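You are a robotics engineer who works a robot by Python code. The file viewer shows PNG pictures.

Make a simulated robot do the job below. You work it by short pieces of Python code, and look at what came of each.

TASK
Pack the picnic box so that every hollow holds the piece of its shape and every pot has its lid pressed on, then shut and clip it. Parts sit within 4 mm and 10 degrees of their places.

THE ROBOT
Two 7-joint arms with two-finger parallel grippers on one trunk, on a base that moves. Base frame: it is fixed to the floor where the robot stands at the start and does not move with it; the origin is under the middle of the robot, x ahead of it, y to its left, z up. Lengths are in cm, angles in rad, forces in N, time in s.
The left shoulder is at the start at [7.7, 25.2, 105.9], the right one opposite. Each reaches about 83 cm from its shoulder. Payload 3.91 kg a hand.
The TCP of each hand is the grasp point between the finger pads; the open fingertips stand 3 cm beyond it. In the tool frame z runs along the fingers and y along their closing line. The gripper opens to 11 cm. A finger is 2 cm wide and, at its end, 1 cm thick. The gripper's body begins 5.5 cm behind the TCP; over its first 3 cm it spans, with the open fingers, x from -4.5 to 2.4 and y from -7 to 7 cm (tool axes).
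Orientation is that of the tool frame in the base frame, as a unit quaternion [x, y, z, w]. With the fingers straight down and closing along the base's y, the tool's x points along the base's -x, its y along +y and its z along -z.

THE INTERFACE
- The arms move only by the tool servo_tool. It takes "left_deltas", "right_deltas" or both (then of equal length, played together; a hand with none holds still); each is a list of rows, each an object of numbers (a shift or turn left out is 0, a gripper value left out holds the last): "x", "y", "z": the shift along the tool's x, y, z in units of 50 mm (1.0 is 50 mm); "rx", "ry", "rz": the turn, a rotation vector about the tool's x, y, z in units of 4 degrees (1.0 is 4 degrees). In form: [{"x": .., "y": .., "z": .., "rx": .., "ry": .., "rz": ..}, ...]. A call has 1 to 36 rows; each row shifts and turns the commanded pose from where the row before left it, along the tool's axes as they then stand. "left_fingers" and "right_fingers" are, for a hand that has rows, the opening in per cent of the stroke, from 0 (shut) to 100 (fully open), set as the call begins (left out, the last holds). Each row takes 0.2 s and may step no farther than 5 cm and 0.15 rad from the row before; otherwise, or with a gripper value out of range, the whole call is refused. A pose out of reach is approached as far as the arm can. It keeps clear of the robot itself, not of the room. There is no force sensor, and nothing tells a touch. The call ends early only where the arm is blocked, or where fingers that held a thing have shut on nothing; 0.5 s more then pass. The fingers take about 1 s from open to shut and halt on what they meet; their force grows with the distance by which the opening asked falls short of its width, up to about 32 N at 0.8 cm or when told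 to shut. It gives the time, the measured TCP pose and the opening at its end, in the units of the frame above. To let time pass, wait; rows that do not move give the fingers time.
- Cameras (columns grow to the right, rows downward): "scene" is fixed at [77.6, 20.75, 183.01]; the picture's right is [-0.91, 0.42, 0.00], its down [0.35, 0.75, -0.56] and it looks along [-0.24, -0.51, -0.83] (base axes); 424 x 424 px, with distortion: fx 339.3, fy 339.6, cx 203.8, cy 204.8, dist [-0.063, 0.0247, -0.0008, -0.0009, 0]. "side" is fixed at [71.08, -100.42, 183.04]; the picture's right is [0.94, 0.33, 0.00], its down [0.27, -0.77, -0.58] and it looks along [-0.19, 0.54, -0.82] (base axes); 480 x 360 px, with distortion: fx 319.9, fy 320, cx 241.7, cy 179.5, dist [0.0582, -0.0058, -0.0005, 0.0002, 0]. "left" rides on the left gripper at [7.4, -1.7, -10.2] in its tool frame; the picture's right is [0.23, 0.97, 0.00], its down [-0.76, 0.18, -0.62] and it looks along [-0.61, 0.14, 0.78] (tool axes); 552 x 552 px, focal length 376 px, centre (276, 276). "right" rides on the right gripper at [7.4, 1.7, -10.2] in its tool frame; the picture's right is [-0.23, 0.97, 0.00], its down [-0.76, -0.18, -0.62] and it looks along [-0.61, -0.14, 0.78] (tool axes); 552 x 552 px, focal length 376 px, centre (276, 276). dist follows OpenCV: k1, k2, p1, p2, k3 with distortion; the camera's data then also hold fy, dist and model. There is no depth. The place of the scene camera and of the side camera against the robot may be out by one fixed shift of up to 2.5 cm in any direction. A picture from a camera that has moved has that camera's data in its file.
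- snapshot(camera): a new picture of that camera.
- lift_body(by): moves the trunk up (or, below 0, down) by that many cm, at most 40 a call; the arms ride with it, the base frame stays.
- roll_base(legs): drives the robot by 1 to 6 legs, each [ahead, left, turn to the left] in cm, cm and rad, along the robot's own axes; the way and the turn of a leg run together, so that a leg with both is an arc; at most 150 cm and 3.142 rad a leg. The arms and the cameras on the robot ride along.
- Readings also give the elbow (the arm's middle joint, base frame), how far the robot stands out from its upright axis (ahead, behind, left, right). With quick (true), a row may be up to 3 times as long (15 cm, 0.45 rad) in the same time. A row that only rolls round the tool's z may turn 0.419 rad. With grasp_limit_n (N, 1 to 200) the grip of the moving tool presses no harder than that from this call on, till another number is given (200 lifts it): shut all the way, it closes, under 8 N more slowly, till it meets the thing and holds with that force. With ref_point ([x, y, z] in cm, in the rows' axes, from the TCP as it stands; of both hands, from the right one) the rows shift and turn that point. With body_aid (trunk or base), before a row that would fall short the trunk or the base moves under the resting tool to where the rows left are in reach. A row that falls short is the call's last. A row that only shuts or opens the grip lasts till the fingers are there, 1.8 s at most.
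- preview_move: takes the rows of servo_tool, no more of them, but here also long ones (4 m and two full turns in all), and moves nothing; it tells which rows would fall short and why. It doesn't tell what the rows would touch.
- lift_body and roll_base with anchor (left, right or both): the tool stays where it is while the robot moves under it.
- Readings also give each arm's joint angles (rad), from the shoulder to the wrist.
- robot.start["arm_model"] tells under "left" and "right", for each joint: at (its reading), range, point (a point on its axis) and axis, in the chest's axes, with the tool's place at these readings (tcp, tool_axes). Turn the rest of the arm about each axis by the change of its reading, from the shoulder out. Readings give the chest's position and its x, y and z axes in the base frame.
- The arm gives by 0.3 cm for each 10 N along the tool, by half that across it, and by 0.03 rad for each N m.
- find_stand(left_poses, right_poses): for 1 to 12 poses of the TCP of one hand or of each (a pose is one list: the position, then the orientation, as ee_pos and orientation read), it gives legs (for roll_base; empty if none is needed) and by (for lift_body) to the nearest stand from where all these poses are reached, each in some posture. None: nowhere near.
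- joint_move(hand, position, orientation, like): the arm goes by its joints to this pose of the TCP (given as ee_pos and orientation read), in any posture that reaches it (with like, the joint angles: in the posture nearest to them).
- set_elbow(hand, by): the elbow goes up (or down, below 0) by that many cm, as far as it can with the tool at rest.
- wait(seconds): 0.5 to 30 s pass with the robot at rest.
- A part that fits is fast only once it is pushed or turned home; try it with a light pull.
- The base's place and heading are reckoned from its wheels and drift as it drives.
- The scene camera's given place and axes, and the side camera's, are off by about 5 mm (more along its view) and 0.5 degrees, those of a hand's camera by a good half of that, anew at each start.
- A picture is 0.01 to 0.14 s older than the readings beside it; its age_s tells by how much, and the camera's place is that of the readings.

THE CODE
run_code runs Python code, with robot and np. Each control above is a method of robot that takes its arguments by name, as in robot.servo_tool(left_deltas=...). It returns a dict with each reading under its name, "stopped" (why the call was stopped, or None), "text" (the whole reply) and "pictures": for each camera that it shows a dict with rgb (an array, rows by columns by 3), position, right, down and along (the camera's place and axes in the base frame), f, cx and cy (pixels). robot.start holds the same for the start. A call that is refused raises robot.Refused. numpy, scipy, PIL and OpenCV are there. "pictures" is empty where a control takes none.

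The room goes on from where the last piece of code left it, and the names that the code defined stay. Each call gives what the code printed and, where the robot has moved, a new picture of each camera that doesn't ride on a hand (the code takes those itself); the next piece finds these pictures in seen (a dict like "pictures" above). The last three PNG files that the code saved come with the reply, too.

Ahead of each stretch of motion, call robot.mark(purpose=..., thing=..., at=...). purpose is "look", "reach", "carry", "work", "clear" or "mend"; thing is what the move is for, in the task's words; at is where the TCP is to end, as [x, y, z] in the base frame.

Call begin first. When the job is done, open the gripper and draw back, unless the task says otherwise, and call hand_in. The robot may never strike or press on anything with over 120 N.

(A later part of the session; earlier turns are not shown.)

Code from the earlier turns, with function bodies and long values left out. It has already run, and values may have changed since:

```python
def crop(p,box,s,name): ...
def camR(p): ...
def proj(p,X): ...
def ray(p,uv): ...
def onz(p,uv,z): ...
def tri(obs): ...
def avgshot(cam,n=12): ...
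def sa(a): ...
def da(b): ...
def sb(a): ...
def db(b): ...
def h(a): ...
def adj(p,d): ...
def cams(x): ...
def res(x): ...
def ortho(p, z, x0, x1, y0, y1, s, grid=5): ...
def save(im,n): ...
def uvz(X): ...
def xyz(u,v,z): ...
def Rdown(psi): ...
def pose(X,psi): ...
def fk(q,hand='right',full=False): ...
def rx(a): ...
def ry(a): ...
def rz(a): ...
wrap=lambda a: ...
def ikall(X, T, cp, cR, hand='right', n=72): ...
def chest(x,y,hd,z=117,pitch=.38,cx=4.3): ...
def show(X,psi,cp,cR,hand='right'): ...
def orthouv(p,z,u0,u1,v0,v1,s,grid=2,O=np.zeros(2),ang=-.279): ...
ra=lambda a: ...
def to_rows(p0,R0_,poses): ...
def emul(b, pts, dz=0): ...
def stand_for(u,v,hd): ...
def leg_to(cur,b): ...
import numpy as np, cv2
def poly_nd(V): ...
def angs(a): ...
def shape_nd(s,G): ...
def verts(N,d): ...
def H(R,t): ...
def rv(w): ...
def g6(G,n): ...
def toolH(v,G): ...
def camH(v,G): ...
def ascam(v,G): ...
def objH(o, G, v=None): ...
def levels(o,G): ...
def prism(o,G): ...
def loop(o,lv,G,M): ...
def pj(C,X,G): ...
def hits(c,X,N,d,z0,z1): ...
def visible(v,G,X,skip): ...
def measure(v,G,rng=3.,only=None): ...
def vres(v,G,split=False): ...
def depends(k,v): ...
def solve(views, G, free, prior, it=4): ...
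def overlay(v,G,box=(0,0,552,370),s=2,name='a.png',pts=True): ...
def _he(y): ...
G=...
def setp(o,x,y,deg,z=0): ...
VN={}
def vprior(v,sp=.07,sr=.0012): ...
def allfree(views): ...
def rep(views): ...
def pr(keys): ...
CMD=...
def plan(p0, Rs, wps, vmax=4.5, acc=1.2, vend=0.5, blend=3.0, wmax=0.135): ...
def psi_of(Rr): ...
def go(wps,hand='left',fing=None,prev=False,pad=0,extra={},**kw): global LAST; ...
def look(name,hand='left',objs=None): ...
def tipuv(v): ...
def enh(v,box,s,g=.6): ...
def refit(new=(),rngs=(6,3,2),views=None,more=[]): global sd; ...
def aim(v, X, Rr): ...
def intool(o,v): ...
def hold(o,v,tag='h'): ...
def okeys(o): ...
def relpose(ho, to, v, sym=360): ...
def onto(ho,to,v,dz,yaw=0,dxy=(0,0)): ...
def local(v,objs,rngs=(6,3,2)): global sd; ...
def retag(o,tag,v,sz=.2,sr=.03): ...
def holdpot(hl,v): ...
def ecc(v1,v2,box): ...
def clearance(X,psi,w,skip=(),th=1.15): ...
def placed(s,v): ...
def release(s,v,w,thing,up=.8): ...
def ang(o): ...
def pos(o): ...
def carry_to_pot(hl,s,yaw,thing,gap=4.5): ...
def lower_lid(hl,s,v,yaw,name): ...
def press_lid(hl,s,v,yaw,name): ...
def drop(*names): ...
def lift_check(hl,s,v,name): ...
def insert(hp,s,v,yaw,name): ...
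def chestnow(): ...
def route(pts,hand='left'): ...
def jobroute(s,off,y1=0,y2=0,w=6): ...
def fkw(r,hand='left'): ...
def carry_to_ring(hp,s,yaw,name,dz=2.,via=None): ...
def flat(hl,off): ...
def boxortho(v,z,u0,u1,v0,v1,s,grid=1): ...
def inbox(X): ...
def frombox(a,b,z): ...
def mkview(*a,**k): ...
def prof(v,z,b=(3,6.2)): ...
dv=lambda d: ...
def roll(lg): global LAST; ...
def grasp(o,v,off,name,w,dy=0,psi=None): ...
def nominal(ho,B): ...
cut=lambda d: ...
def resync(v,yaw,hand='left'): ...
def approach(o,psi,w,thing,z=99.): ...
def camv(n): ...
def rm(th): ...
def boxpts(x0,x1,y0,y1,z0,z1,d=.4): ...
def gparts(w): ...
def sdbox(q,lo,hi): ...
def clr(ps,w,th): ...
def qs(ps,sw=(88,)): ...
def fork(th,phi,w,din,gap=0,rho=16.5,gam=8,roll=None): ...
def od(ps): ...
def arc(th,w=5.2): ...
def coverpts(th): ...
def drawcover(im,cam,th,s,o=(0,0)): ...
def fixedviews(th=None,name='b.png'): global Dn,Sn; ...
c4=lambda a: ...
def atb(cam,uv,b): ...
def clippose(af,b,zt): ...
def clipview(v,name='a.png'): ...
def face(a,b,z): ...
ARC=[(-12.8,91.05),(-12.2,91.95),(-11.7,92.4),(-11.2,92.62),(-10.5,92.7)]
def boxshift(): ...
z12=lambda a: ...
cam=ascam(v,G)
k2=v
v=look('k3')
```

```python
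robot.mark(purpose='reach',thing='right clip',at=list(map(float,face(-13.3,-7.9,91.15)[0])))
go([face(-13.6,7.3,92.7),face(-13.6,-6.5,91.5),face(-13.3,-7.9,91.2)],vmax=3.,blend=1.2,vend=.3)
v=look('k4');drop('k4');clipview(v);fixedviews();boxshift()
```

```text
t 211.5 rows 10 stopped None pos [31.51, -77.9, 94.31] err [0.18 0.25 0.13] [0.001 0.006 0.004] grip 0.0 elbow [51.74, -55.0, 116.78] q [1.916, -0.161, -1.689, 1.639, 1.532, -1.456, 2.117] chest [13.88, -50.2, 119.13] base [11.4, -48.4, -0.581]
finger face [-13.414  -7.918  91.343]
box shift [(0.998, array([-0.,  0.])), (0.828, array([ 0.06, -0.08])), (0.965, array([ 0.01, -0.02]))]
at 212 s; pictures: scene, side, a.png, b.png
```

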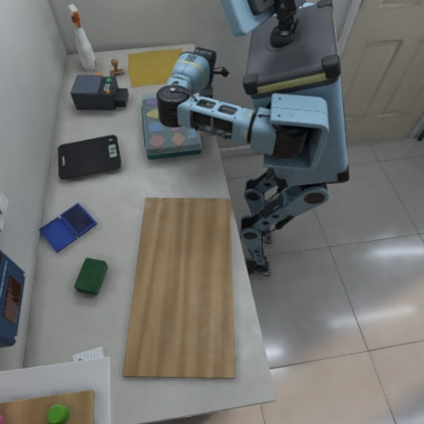

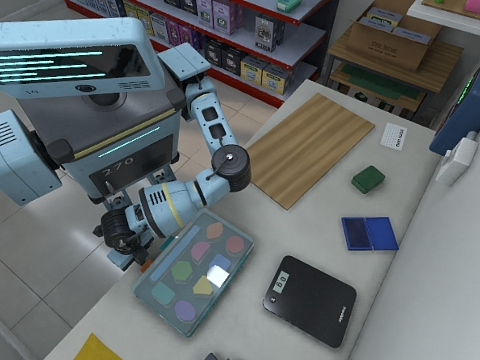

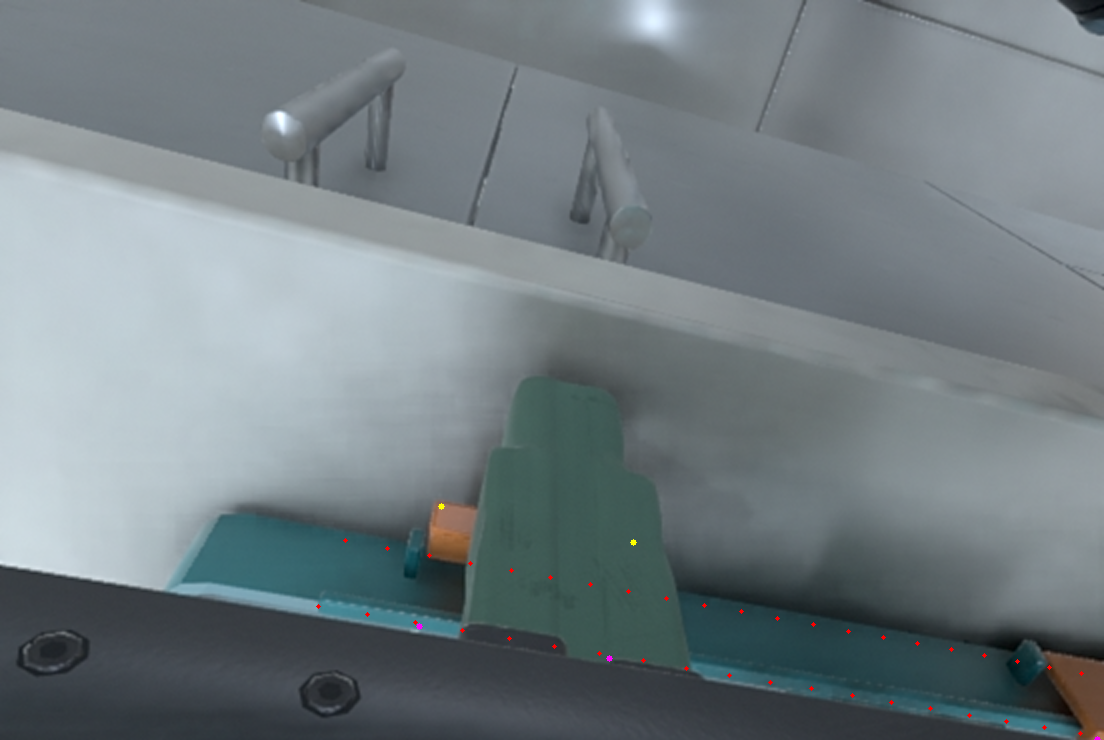

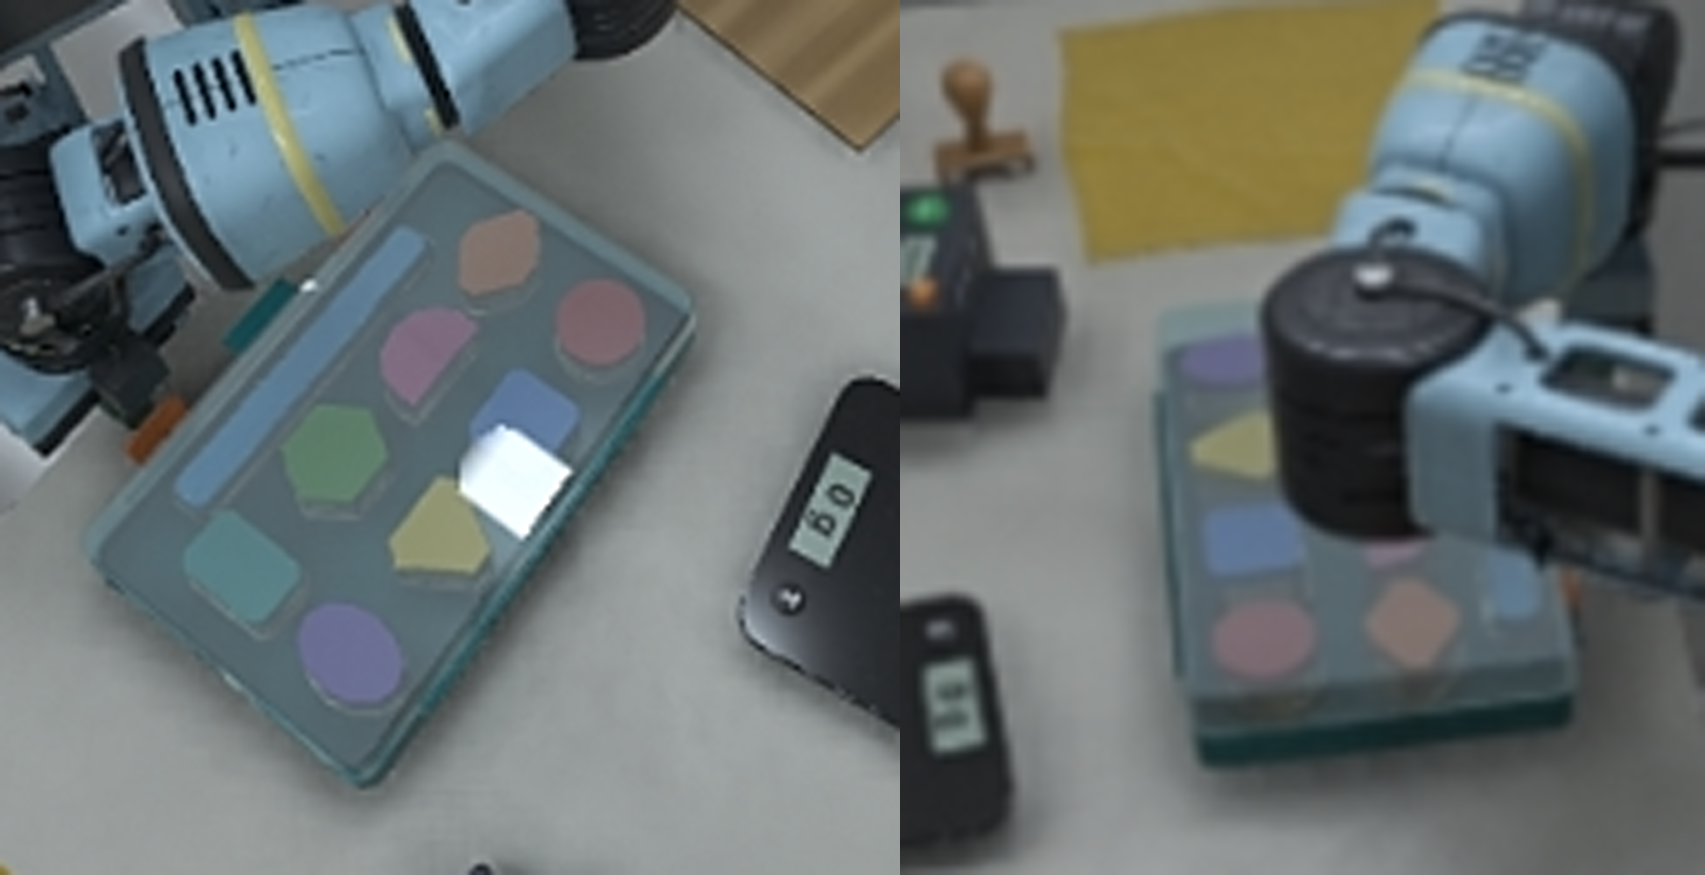

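```python
robot.mark(purpose='work',thing='right clip',at=list(map(float,face(-10.5,-7.9,92.7)[0])))
go([face(a+.08,-7.9,z) for a,z in ARC[:-1]+[(-10.27,92.7)]],vmax=.45,acc=.4,vend=.2,blend=.25)
v=look('k5');drop('k5');clipview(v);fixedviews();boxshift()
print('clip',ecc(VN['k3'],v,(222,228,240,256)),'lug',ecc(VN['k3'],v,(212,195,229,228)),'ledge',ecc(VN['k3'],v,(205,226,226,256)))
save(np.hstack([enh(w,(195,185,275,270),8,.8) for w in(VN['k3'],v)]),'c.png')
```

```text
t 213.8 rows 10 stopped None pos [34.14, -78.87, 95.85] err [-0.19  0.11  0.17] [ 0.001  0.01  -0.002] grip 0.0 elbow [52.45, -54.5, 117.85] q [1.937, -0.127, -1.672, 1.59, 1.567, -1.464, 2.028] chest [13.76, -50.19, 119.2] base [11.39, -48.4, -0.581]
finger face [-10.75   -8.102  92.821]
box shift [(0.869, array([ 0.14, -0.03])), (0.822, array([ 0.  , -0.05])), (0.86, array([ 0.04, -0.05]))]
clip (0.94, array([-1.066, -0.949], dtype=float32)) lug (0.874, array([-1.479, -1.03 ], dtype=float32)) ledge (0.926, array([-1.395, -1.545], dtype=float32))
at 214 s; pictures: scene, side, a.png, b.png, c.png
```

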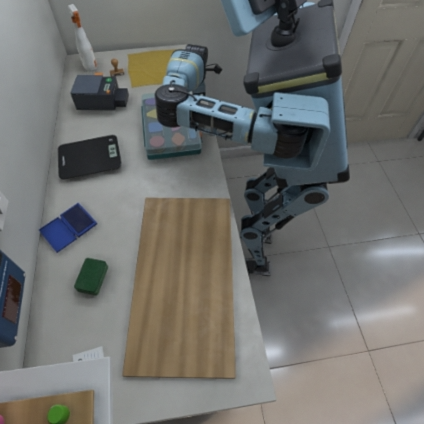

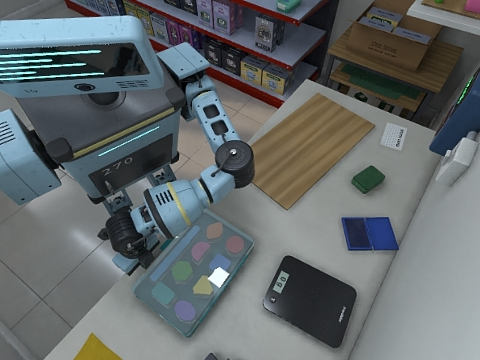

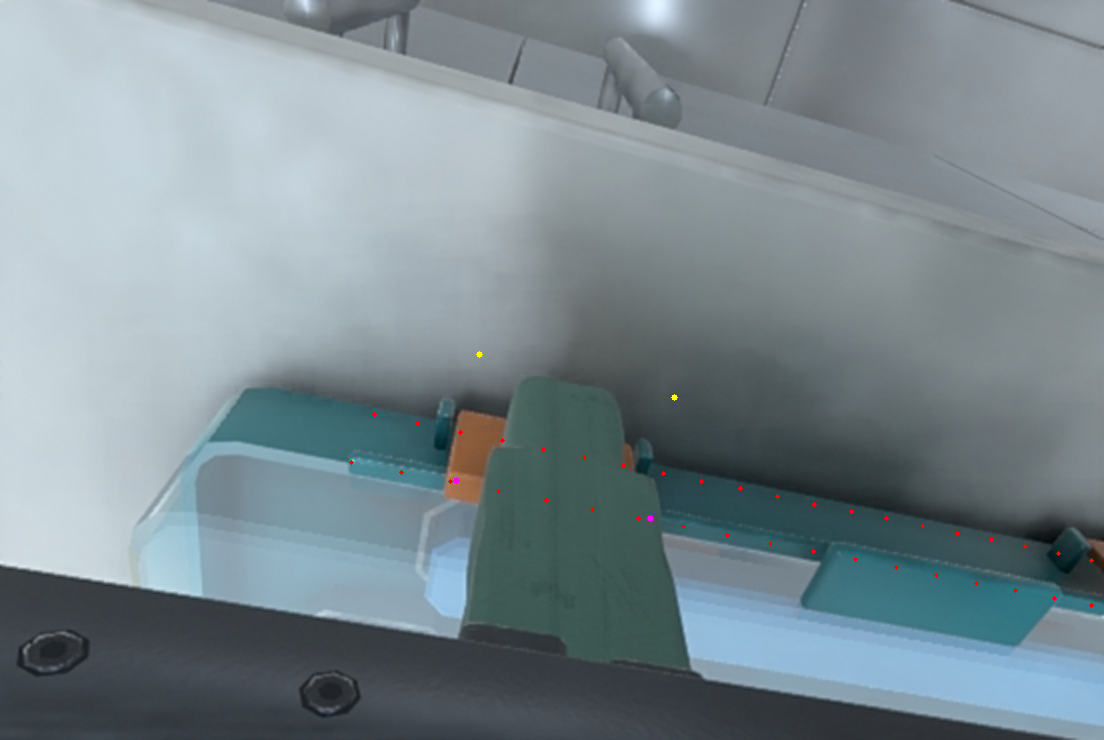

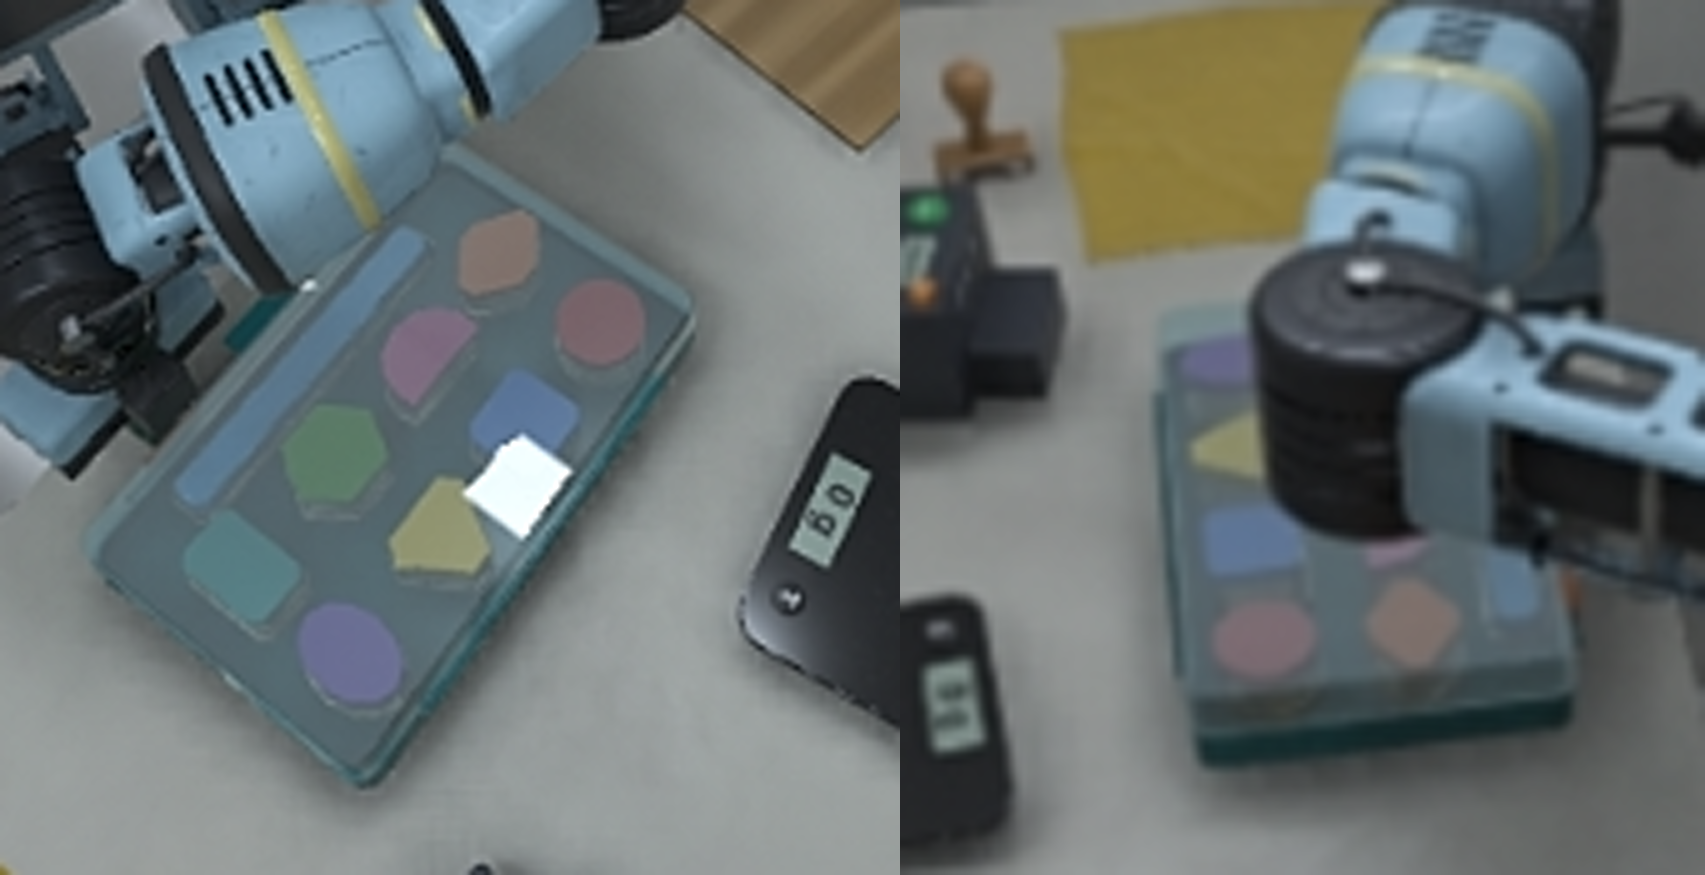

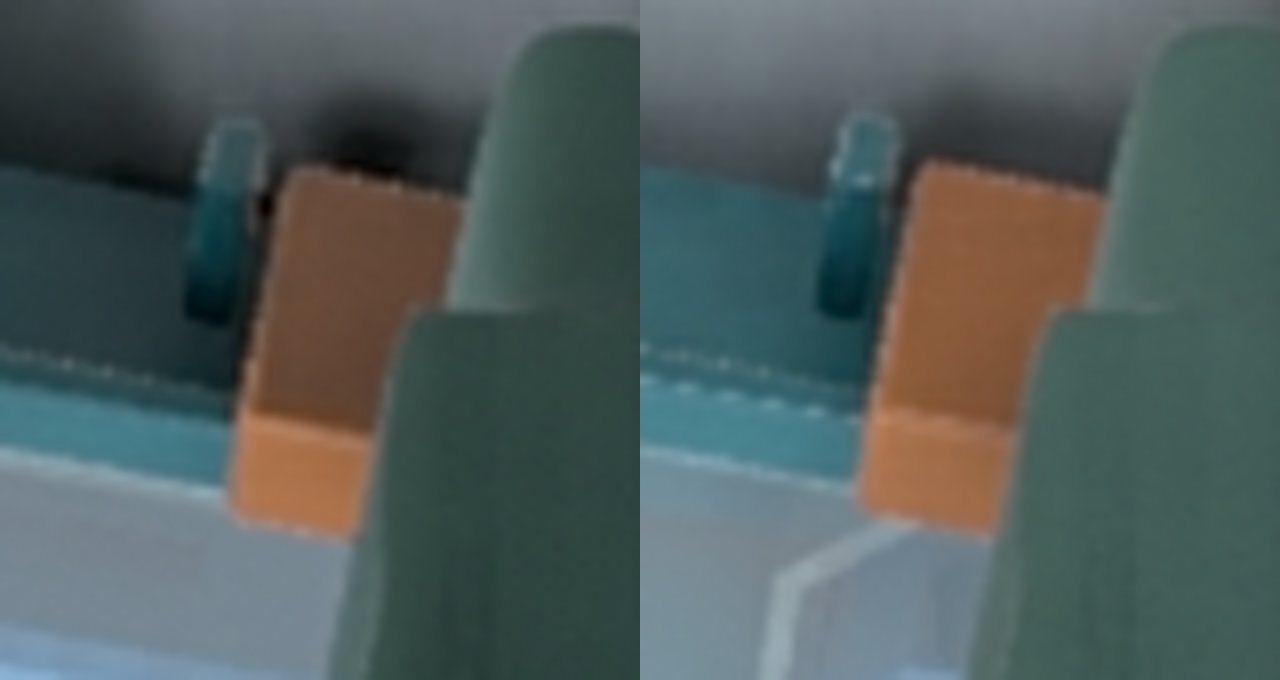

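```python
print(CMD['left'][0], CMD['left'][1].as_matrix() if hasattr(CMD['left'][1],'as_matrix') else CMD['left'][1])
for p in [face(-10.75,-8.1,92.8), face(-13.3,-7.9,92.9), face(-13.5,-7,97), face(-13.5,0,108)]:
    print(np.round(p[0],2), np.round(p[1].as_quat(),3))
```

```text
[ 34.328 -78.979  95.68 ] [[-0.964  0.266  0.   ]
 [ 0.266  0.964  0.   ]
 [ 0.     0.    -1.   ]]
[ 33.74 -79.02  95.78] [0.134 0.991 0.    0.   ]
[ 31.33 -78.15  95.88] [0.134 0.991 0.    0.   ]
[ 31.38 -77.23  99.98] [0.134 0.991 0.    0.   ]
[ 33.24 -70.48 110.98] [0.134 0.991 0.    0.   ]
at 214 s; pictures: none, as the robot has not moved
```

```python
end=face(-14.5,-3,107)
robot.mark(purpose='clear',thing='right clip of the picnic box',at=[float(x) for x in end[0]])
go([face(-13.3,-8.0,93.3)],vmax=8)
go([face(-14.0,-7.5,97),end],fing=11)
v=look('final')
clipview(v)
fixedviews()
save(enh(v,(0,0,552,552),2,.8),'c.png')
```

```text
t 214.9 rows 4 stopped None pos [31.44, -78.15, 96.44] err [0.14 0.1  0.16] [0.001 0.006 0.002] grip 0.0 elbow [51.74, -55.01, 118.2] q [1.944, -0.161, -1.658, 1.639, 1.564, -1.482, 2.115] chest [13.86, -50.17, 119.26] base [11.4, -48.4, -0.581]
t 216.8 rows 8 stopped None pos [31.83, -72.87, 110.12] err [0.35 0.24 0.14] [-0.001  0.006  0.   ] grip 10.95 elbow [53.98, -51.54, 125.34] q [2.152, -0.042, -1.408, 1.817, 1.806, -1.662, 2.201] chest [13.87, -50.22, 119.07] base [11.4, -48.4, -0.581]
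finger face [-14.522  -2.981 107.194]
at 217 s; pictures: scene, side, a.png, b.png, c.png
```

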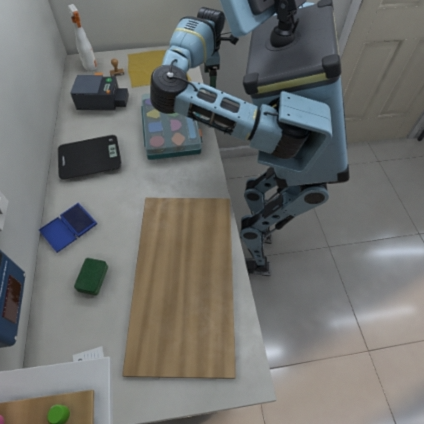

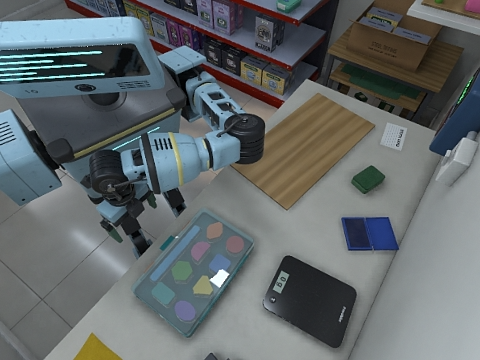

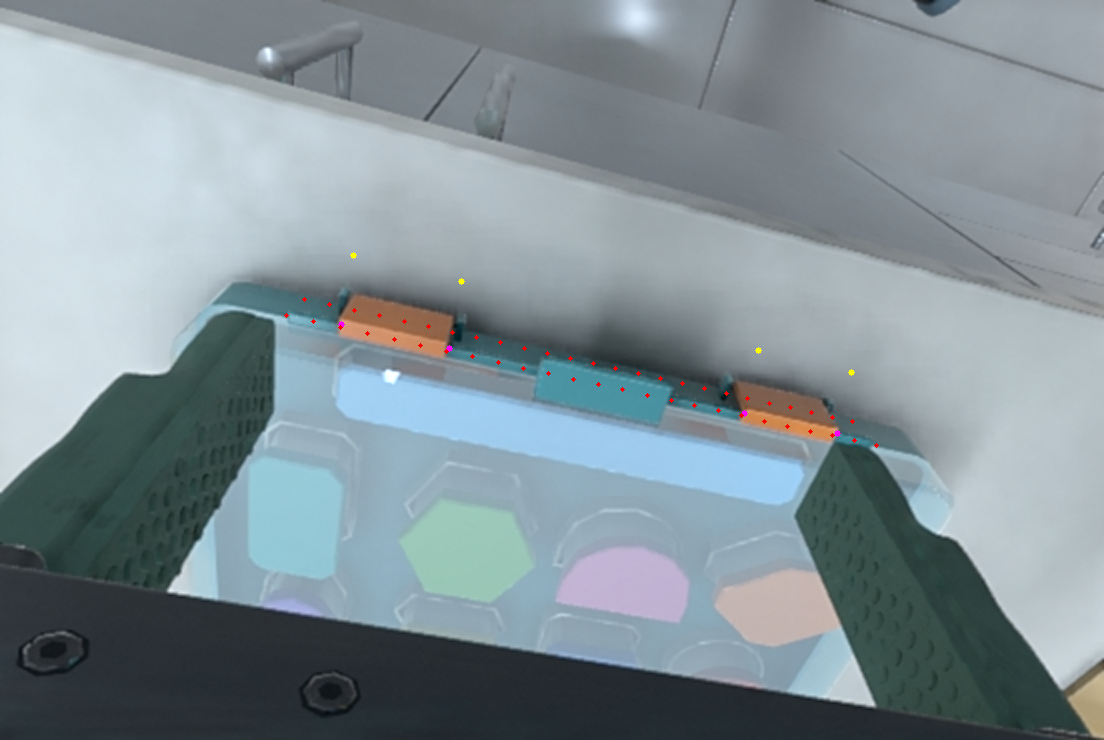

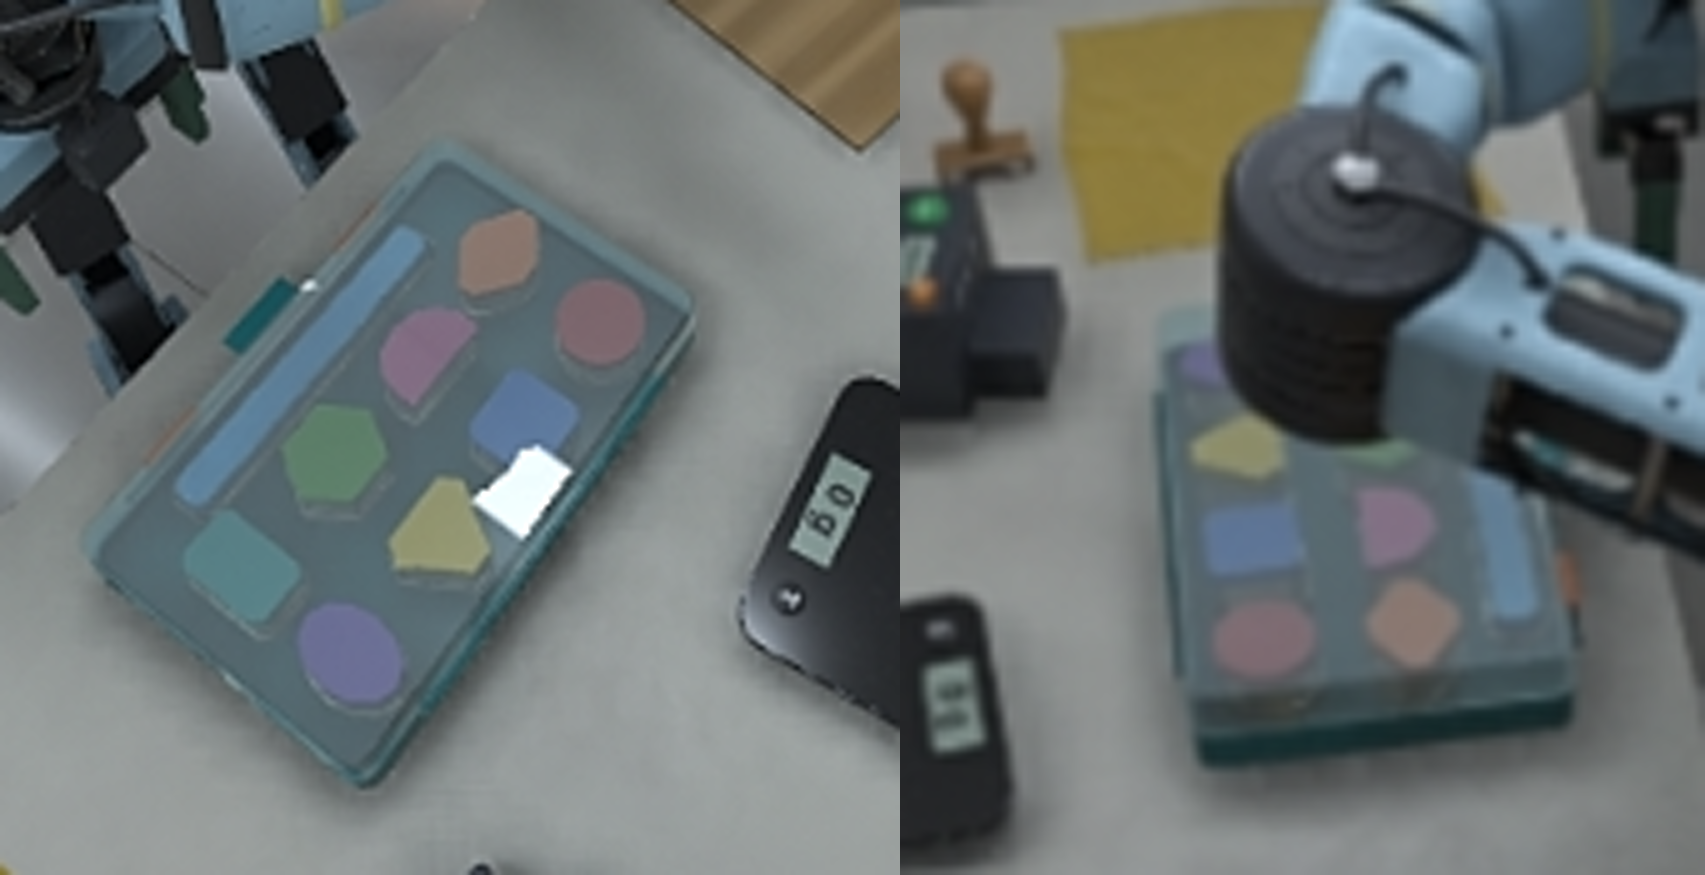

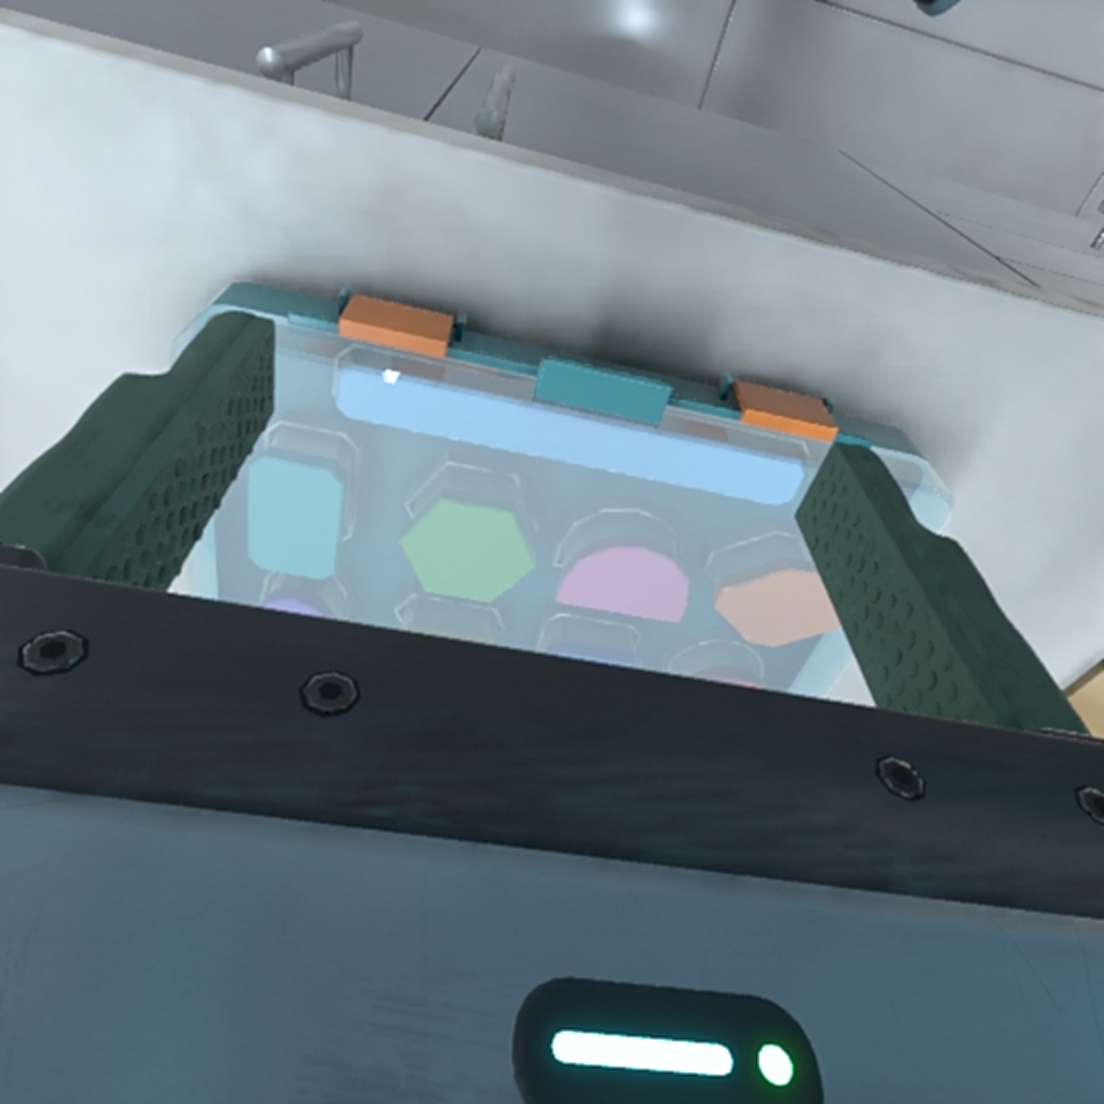

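```python
v=look('final2')
a=enh(v,(135,125,255,205),8,.9);b=enh(v,(335,168,455,248),8,.9)
save(np.hstack([a,b]),'a.png')
```

```text
at 217 s; pictures: a.png
```

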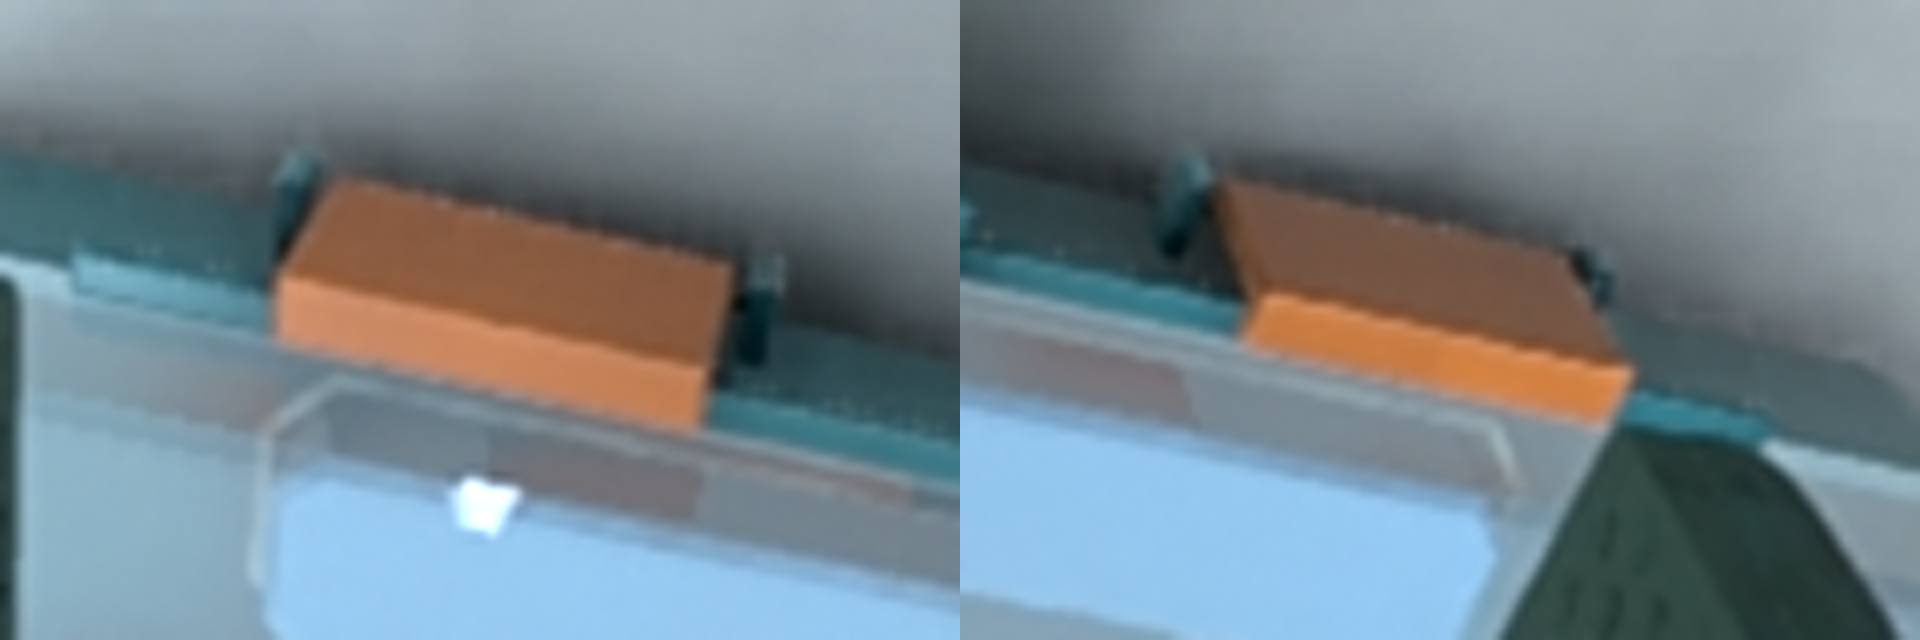

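Request:
hand_in()

```text
Handed in.
```

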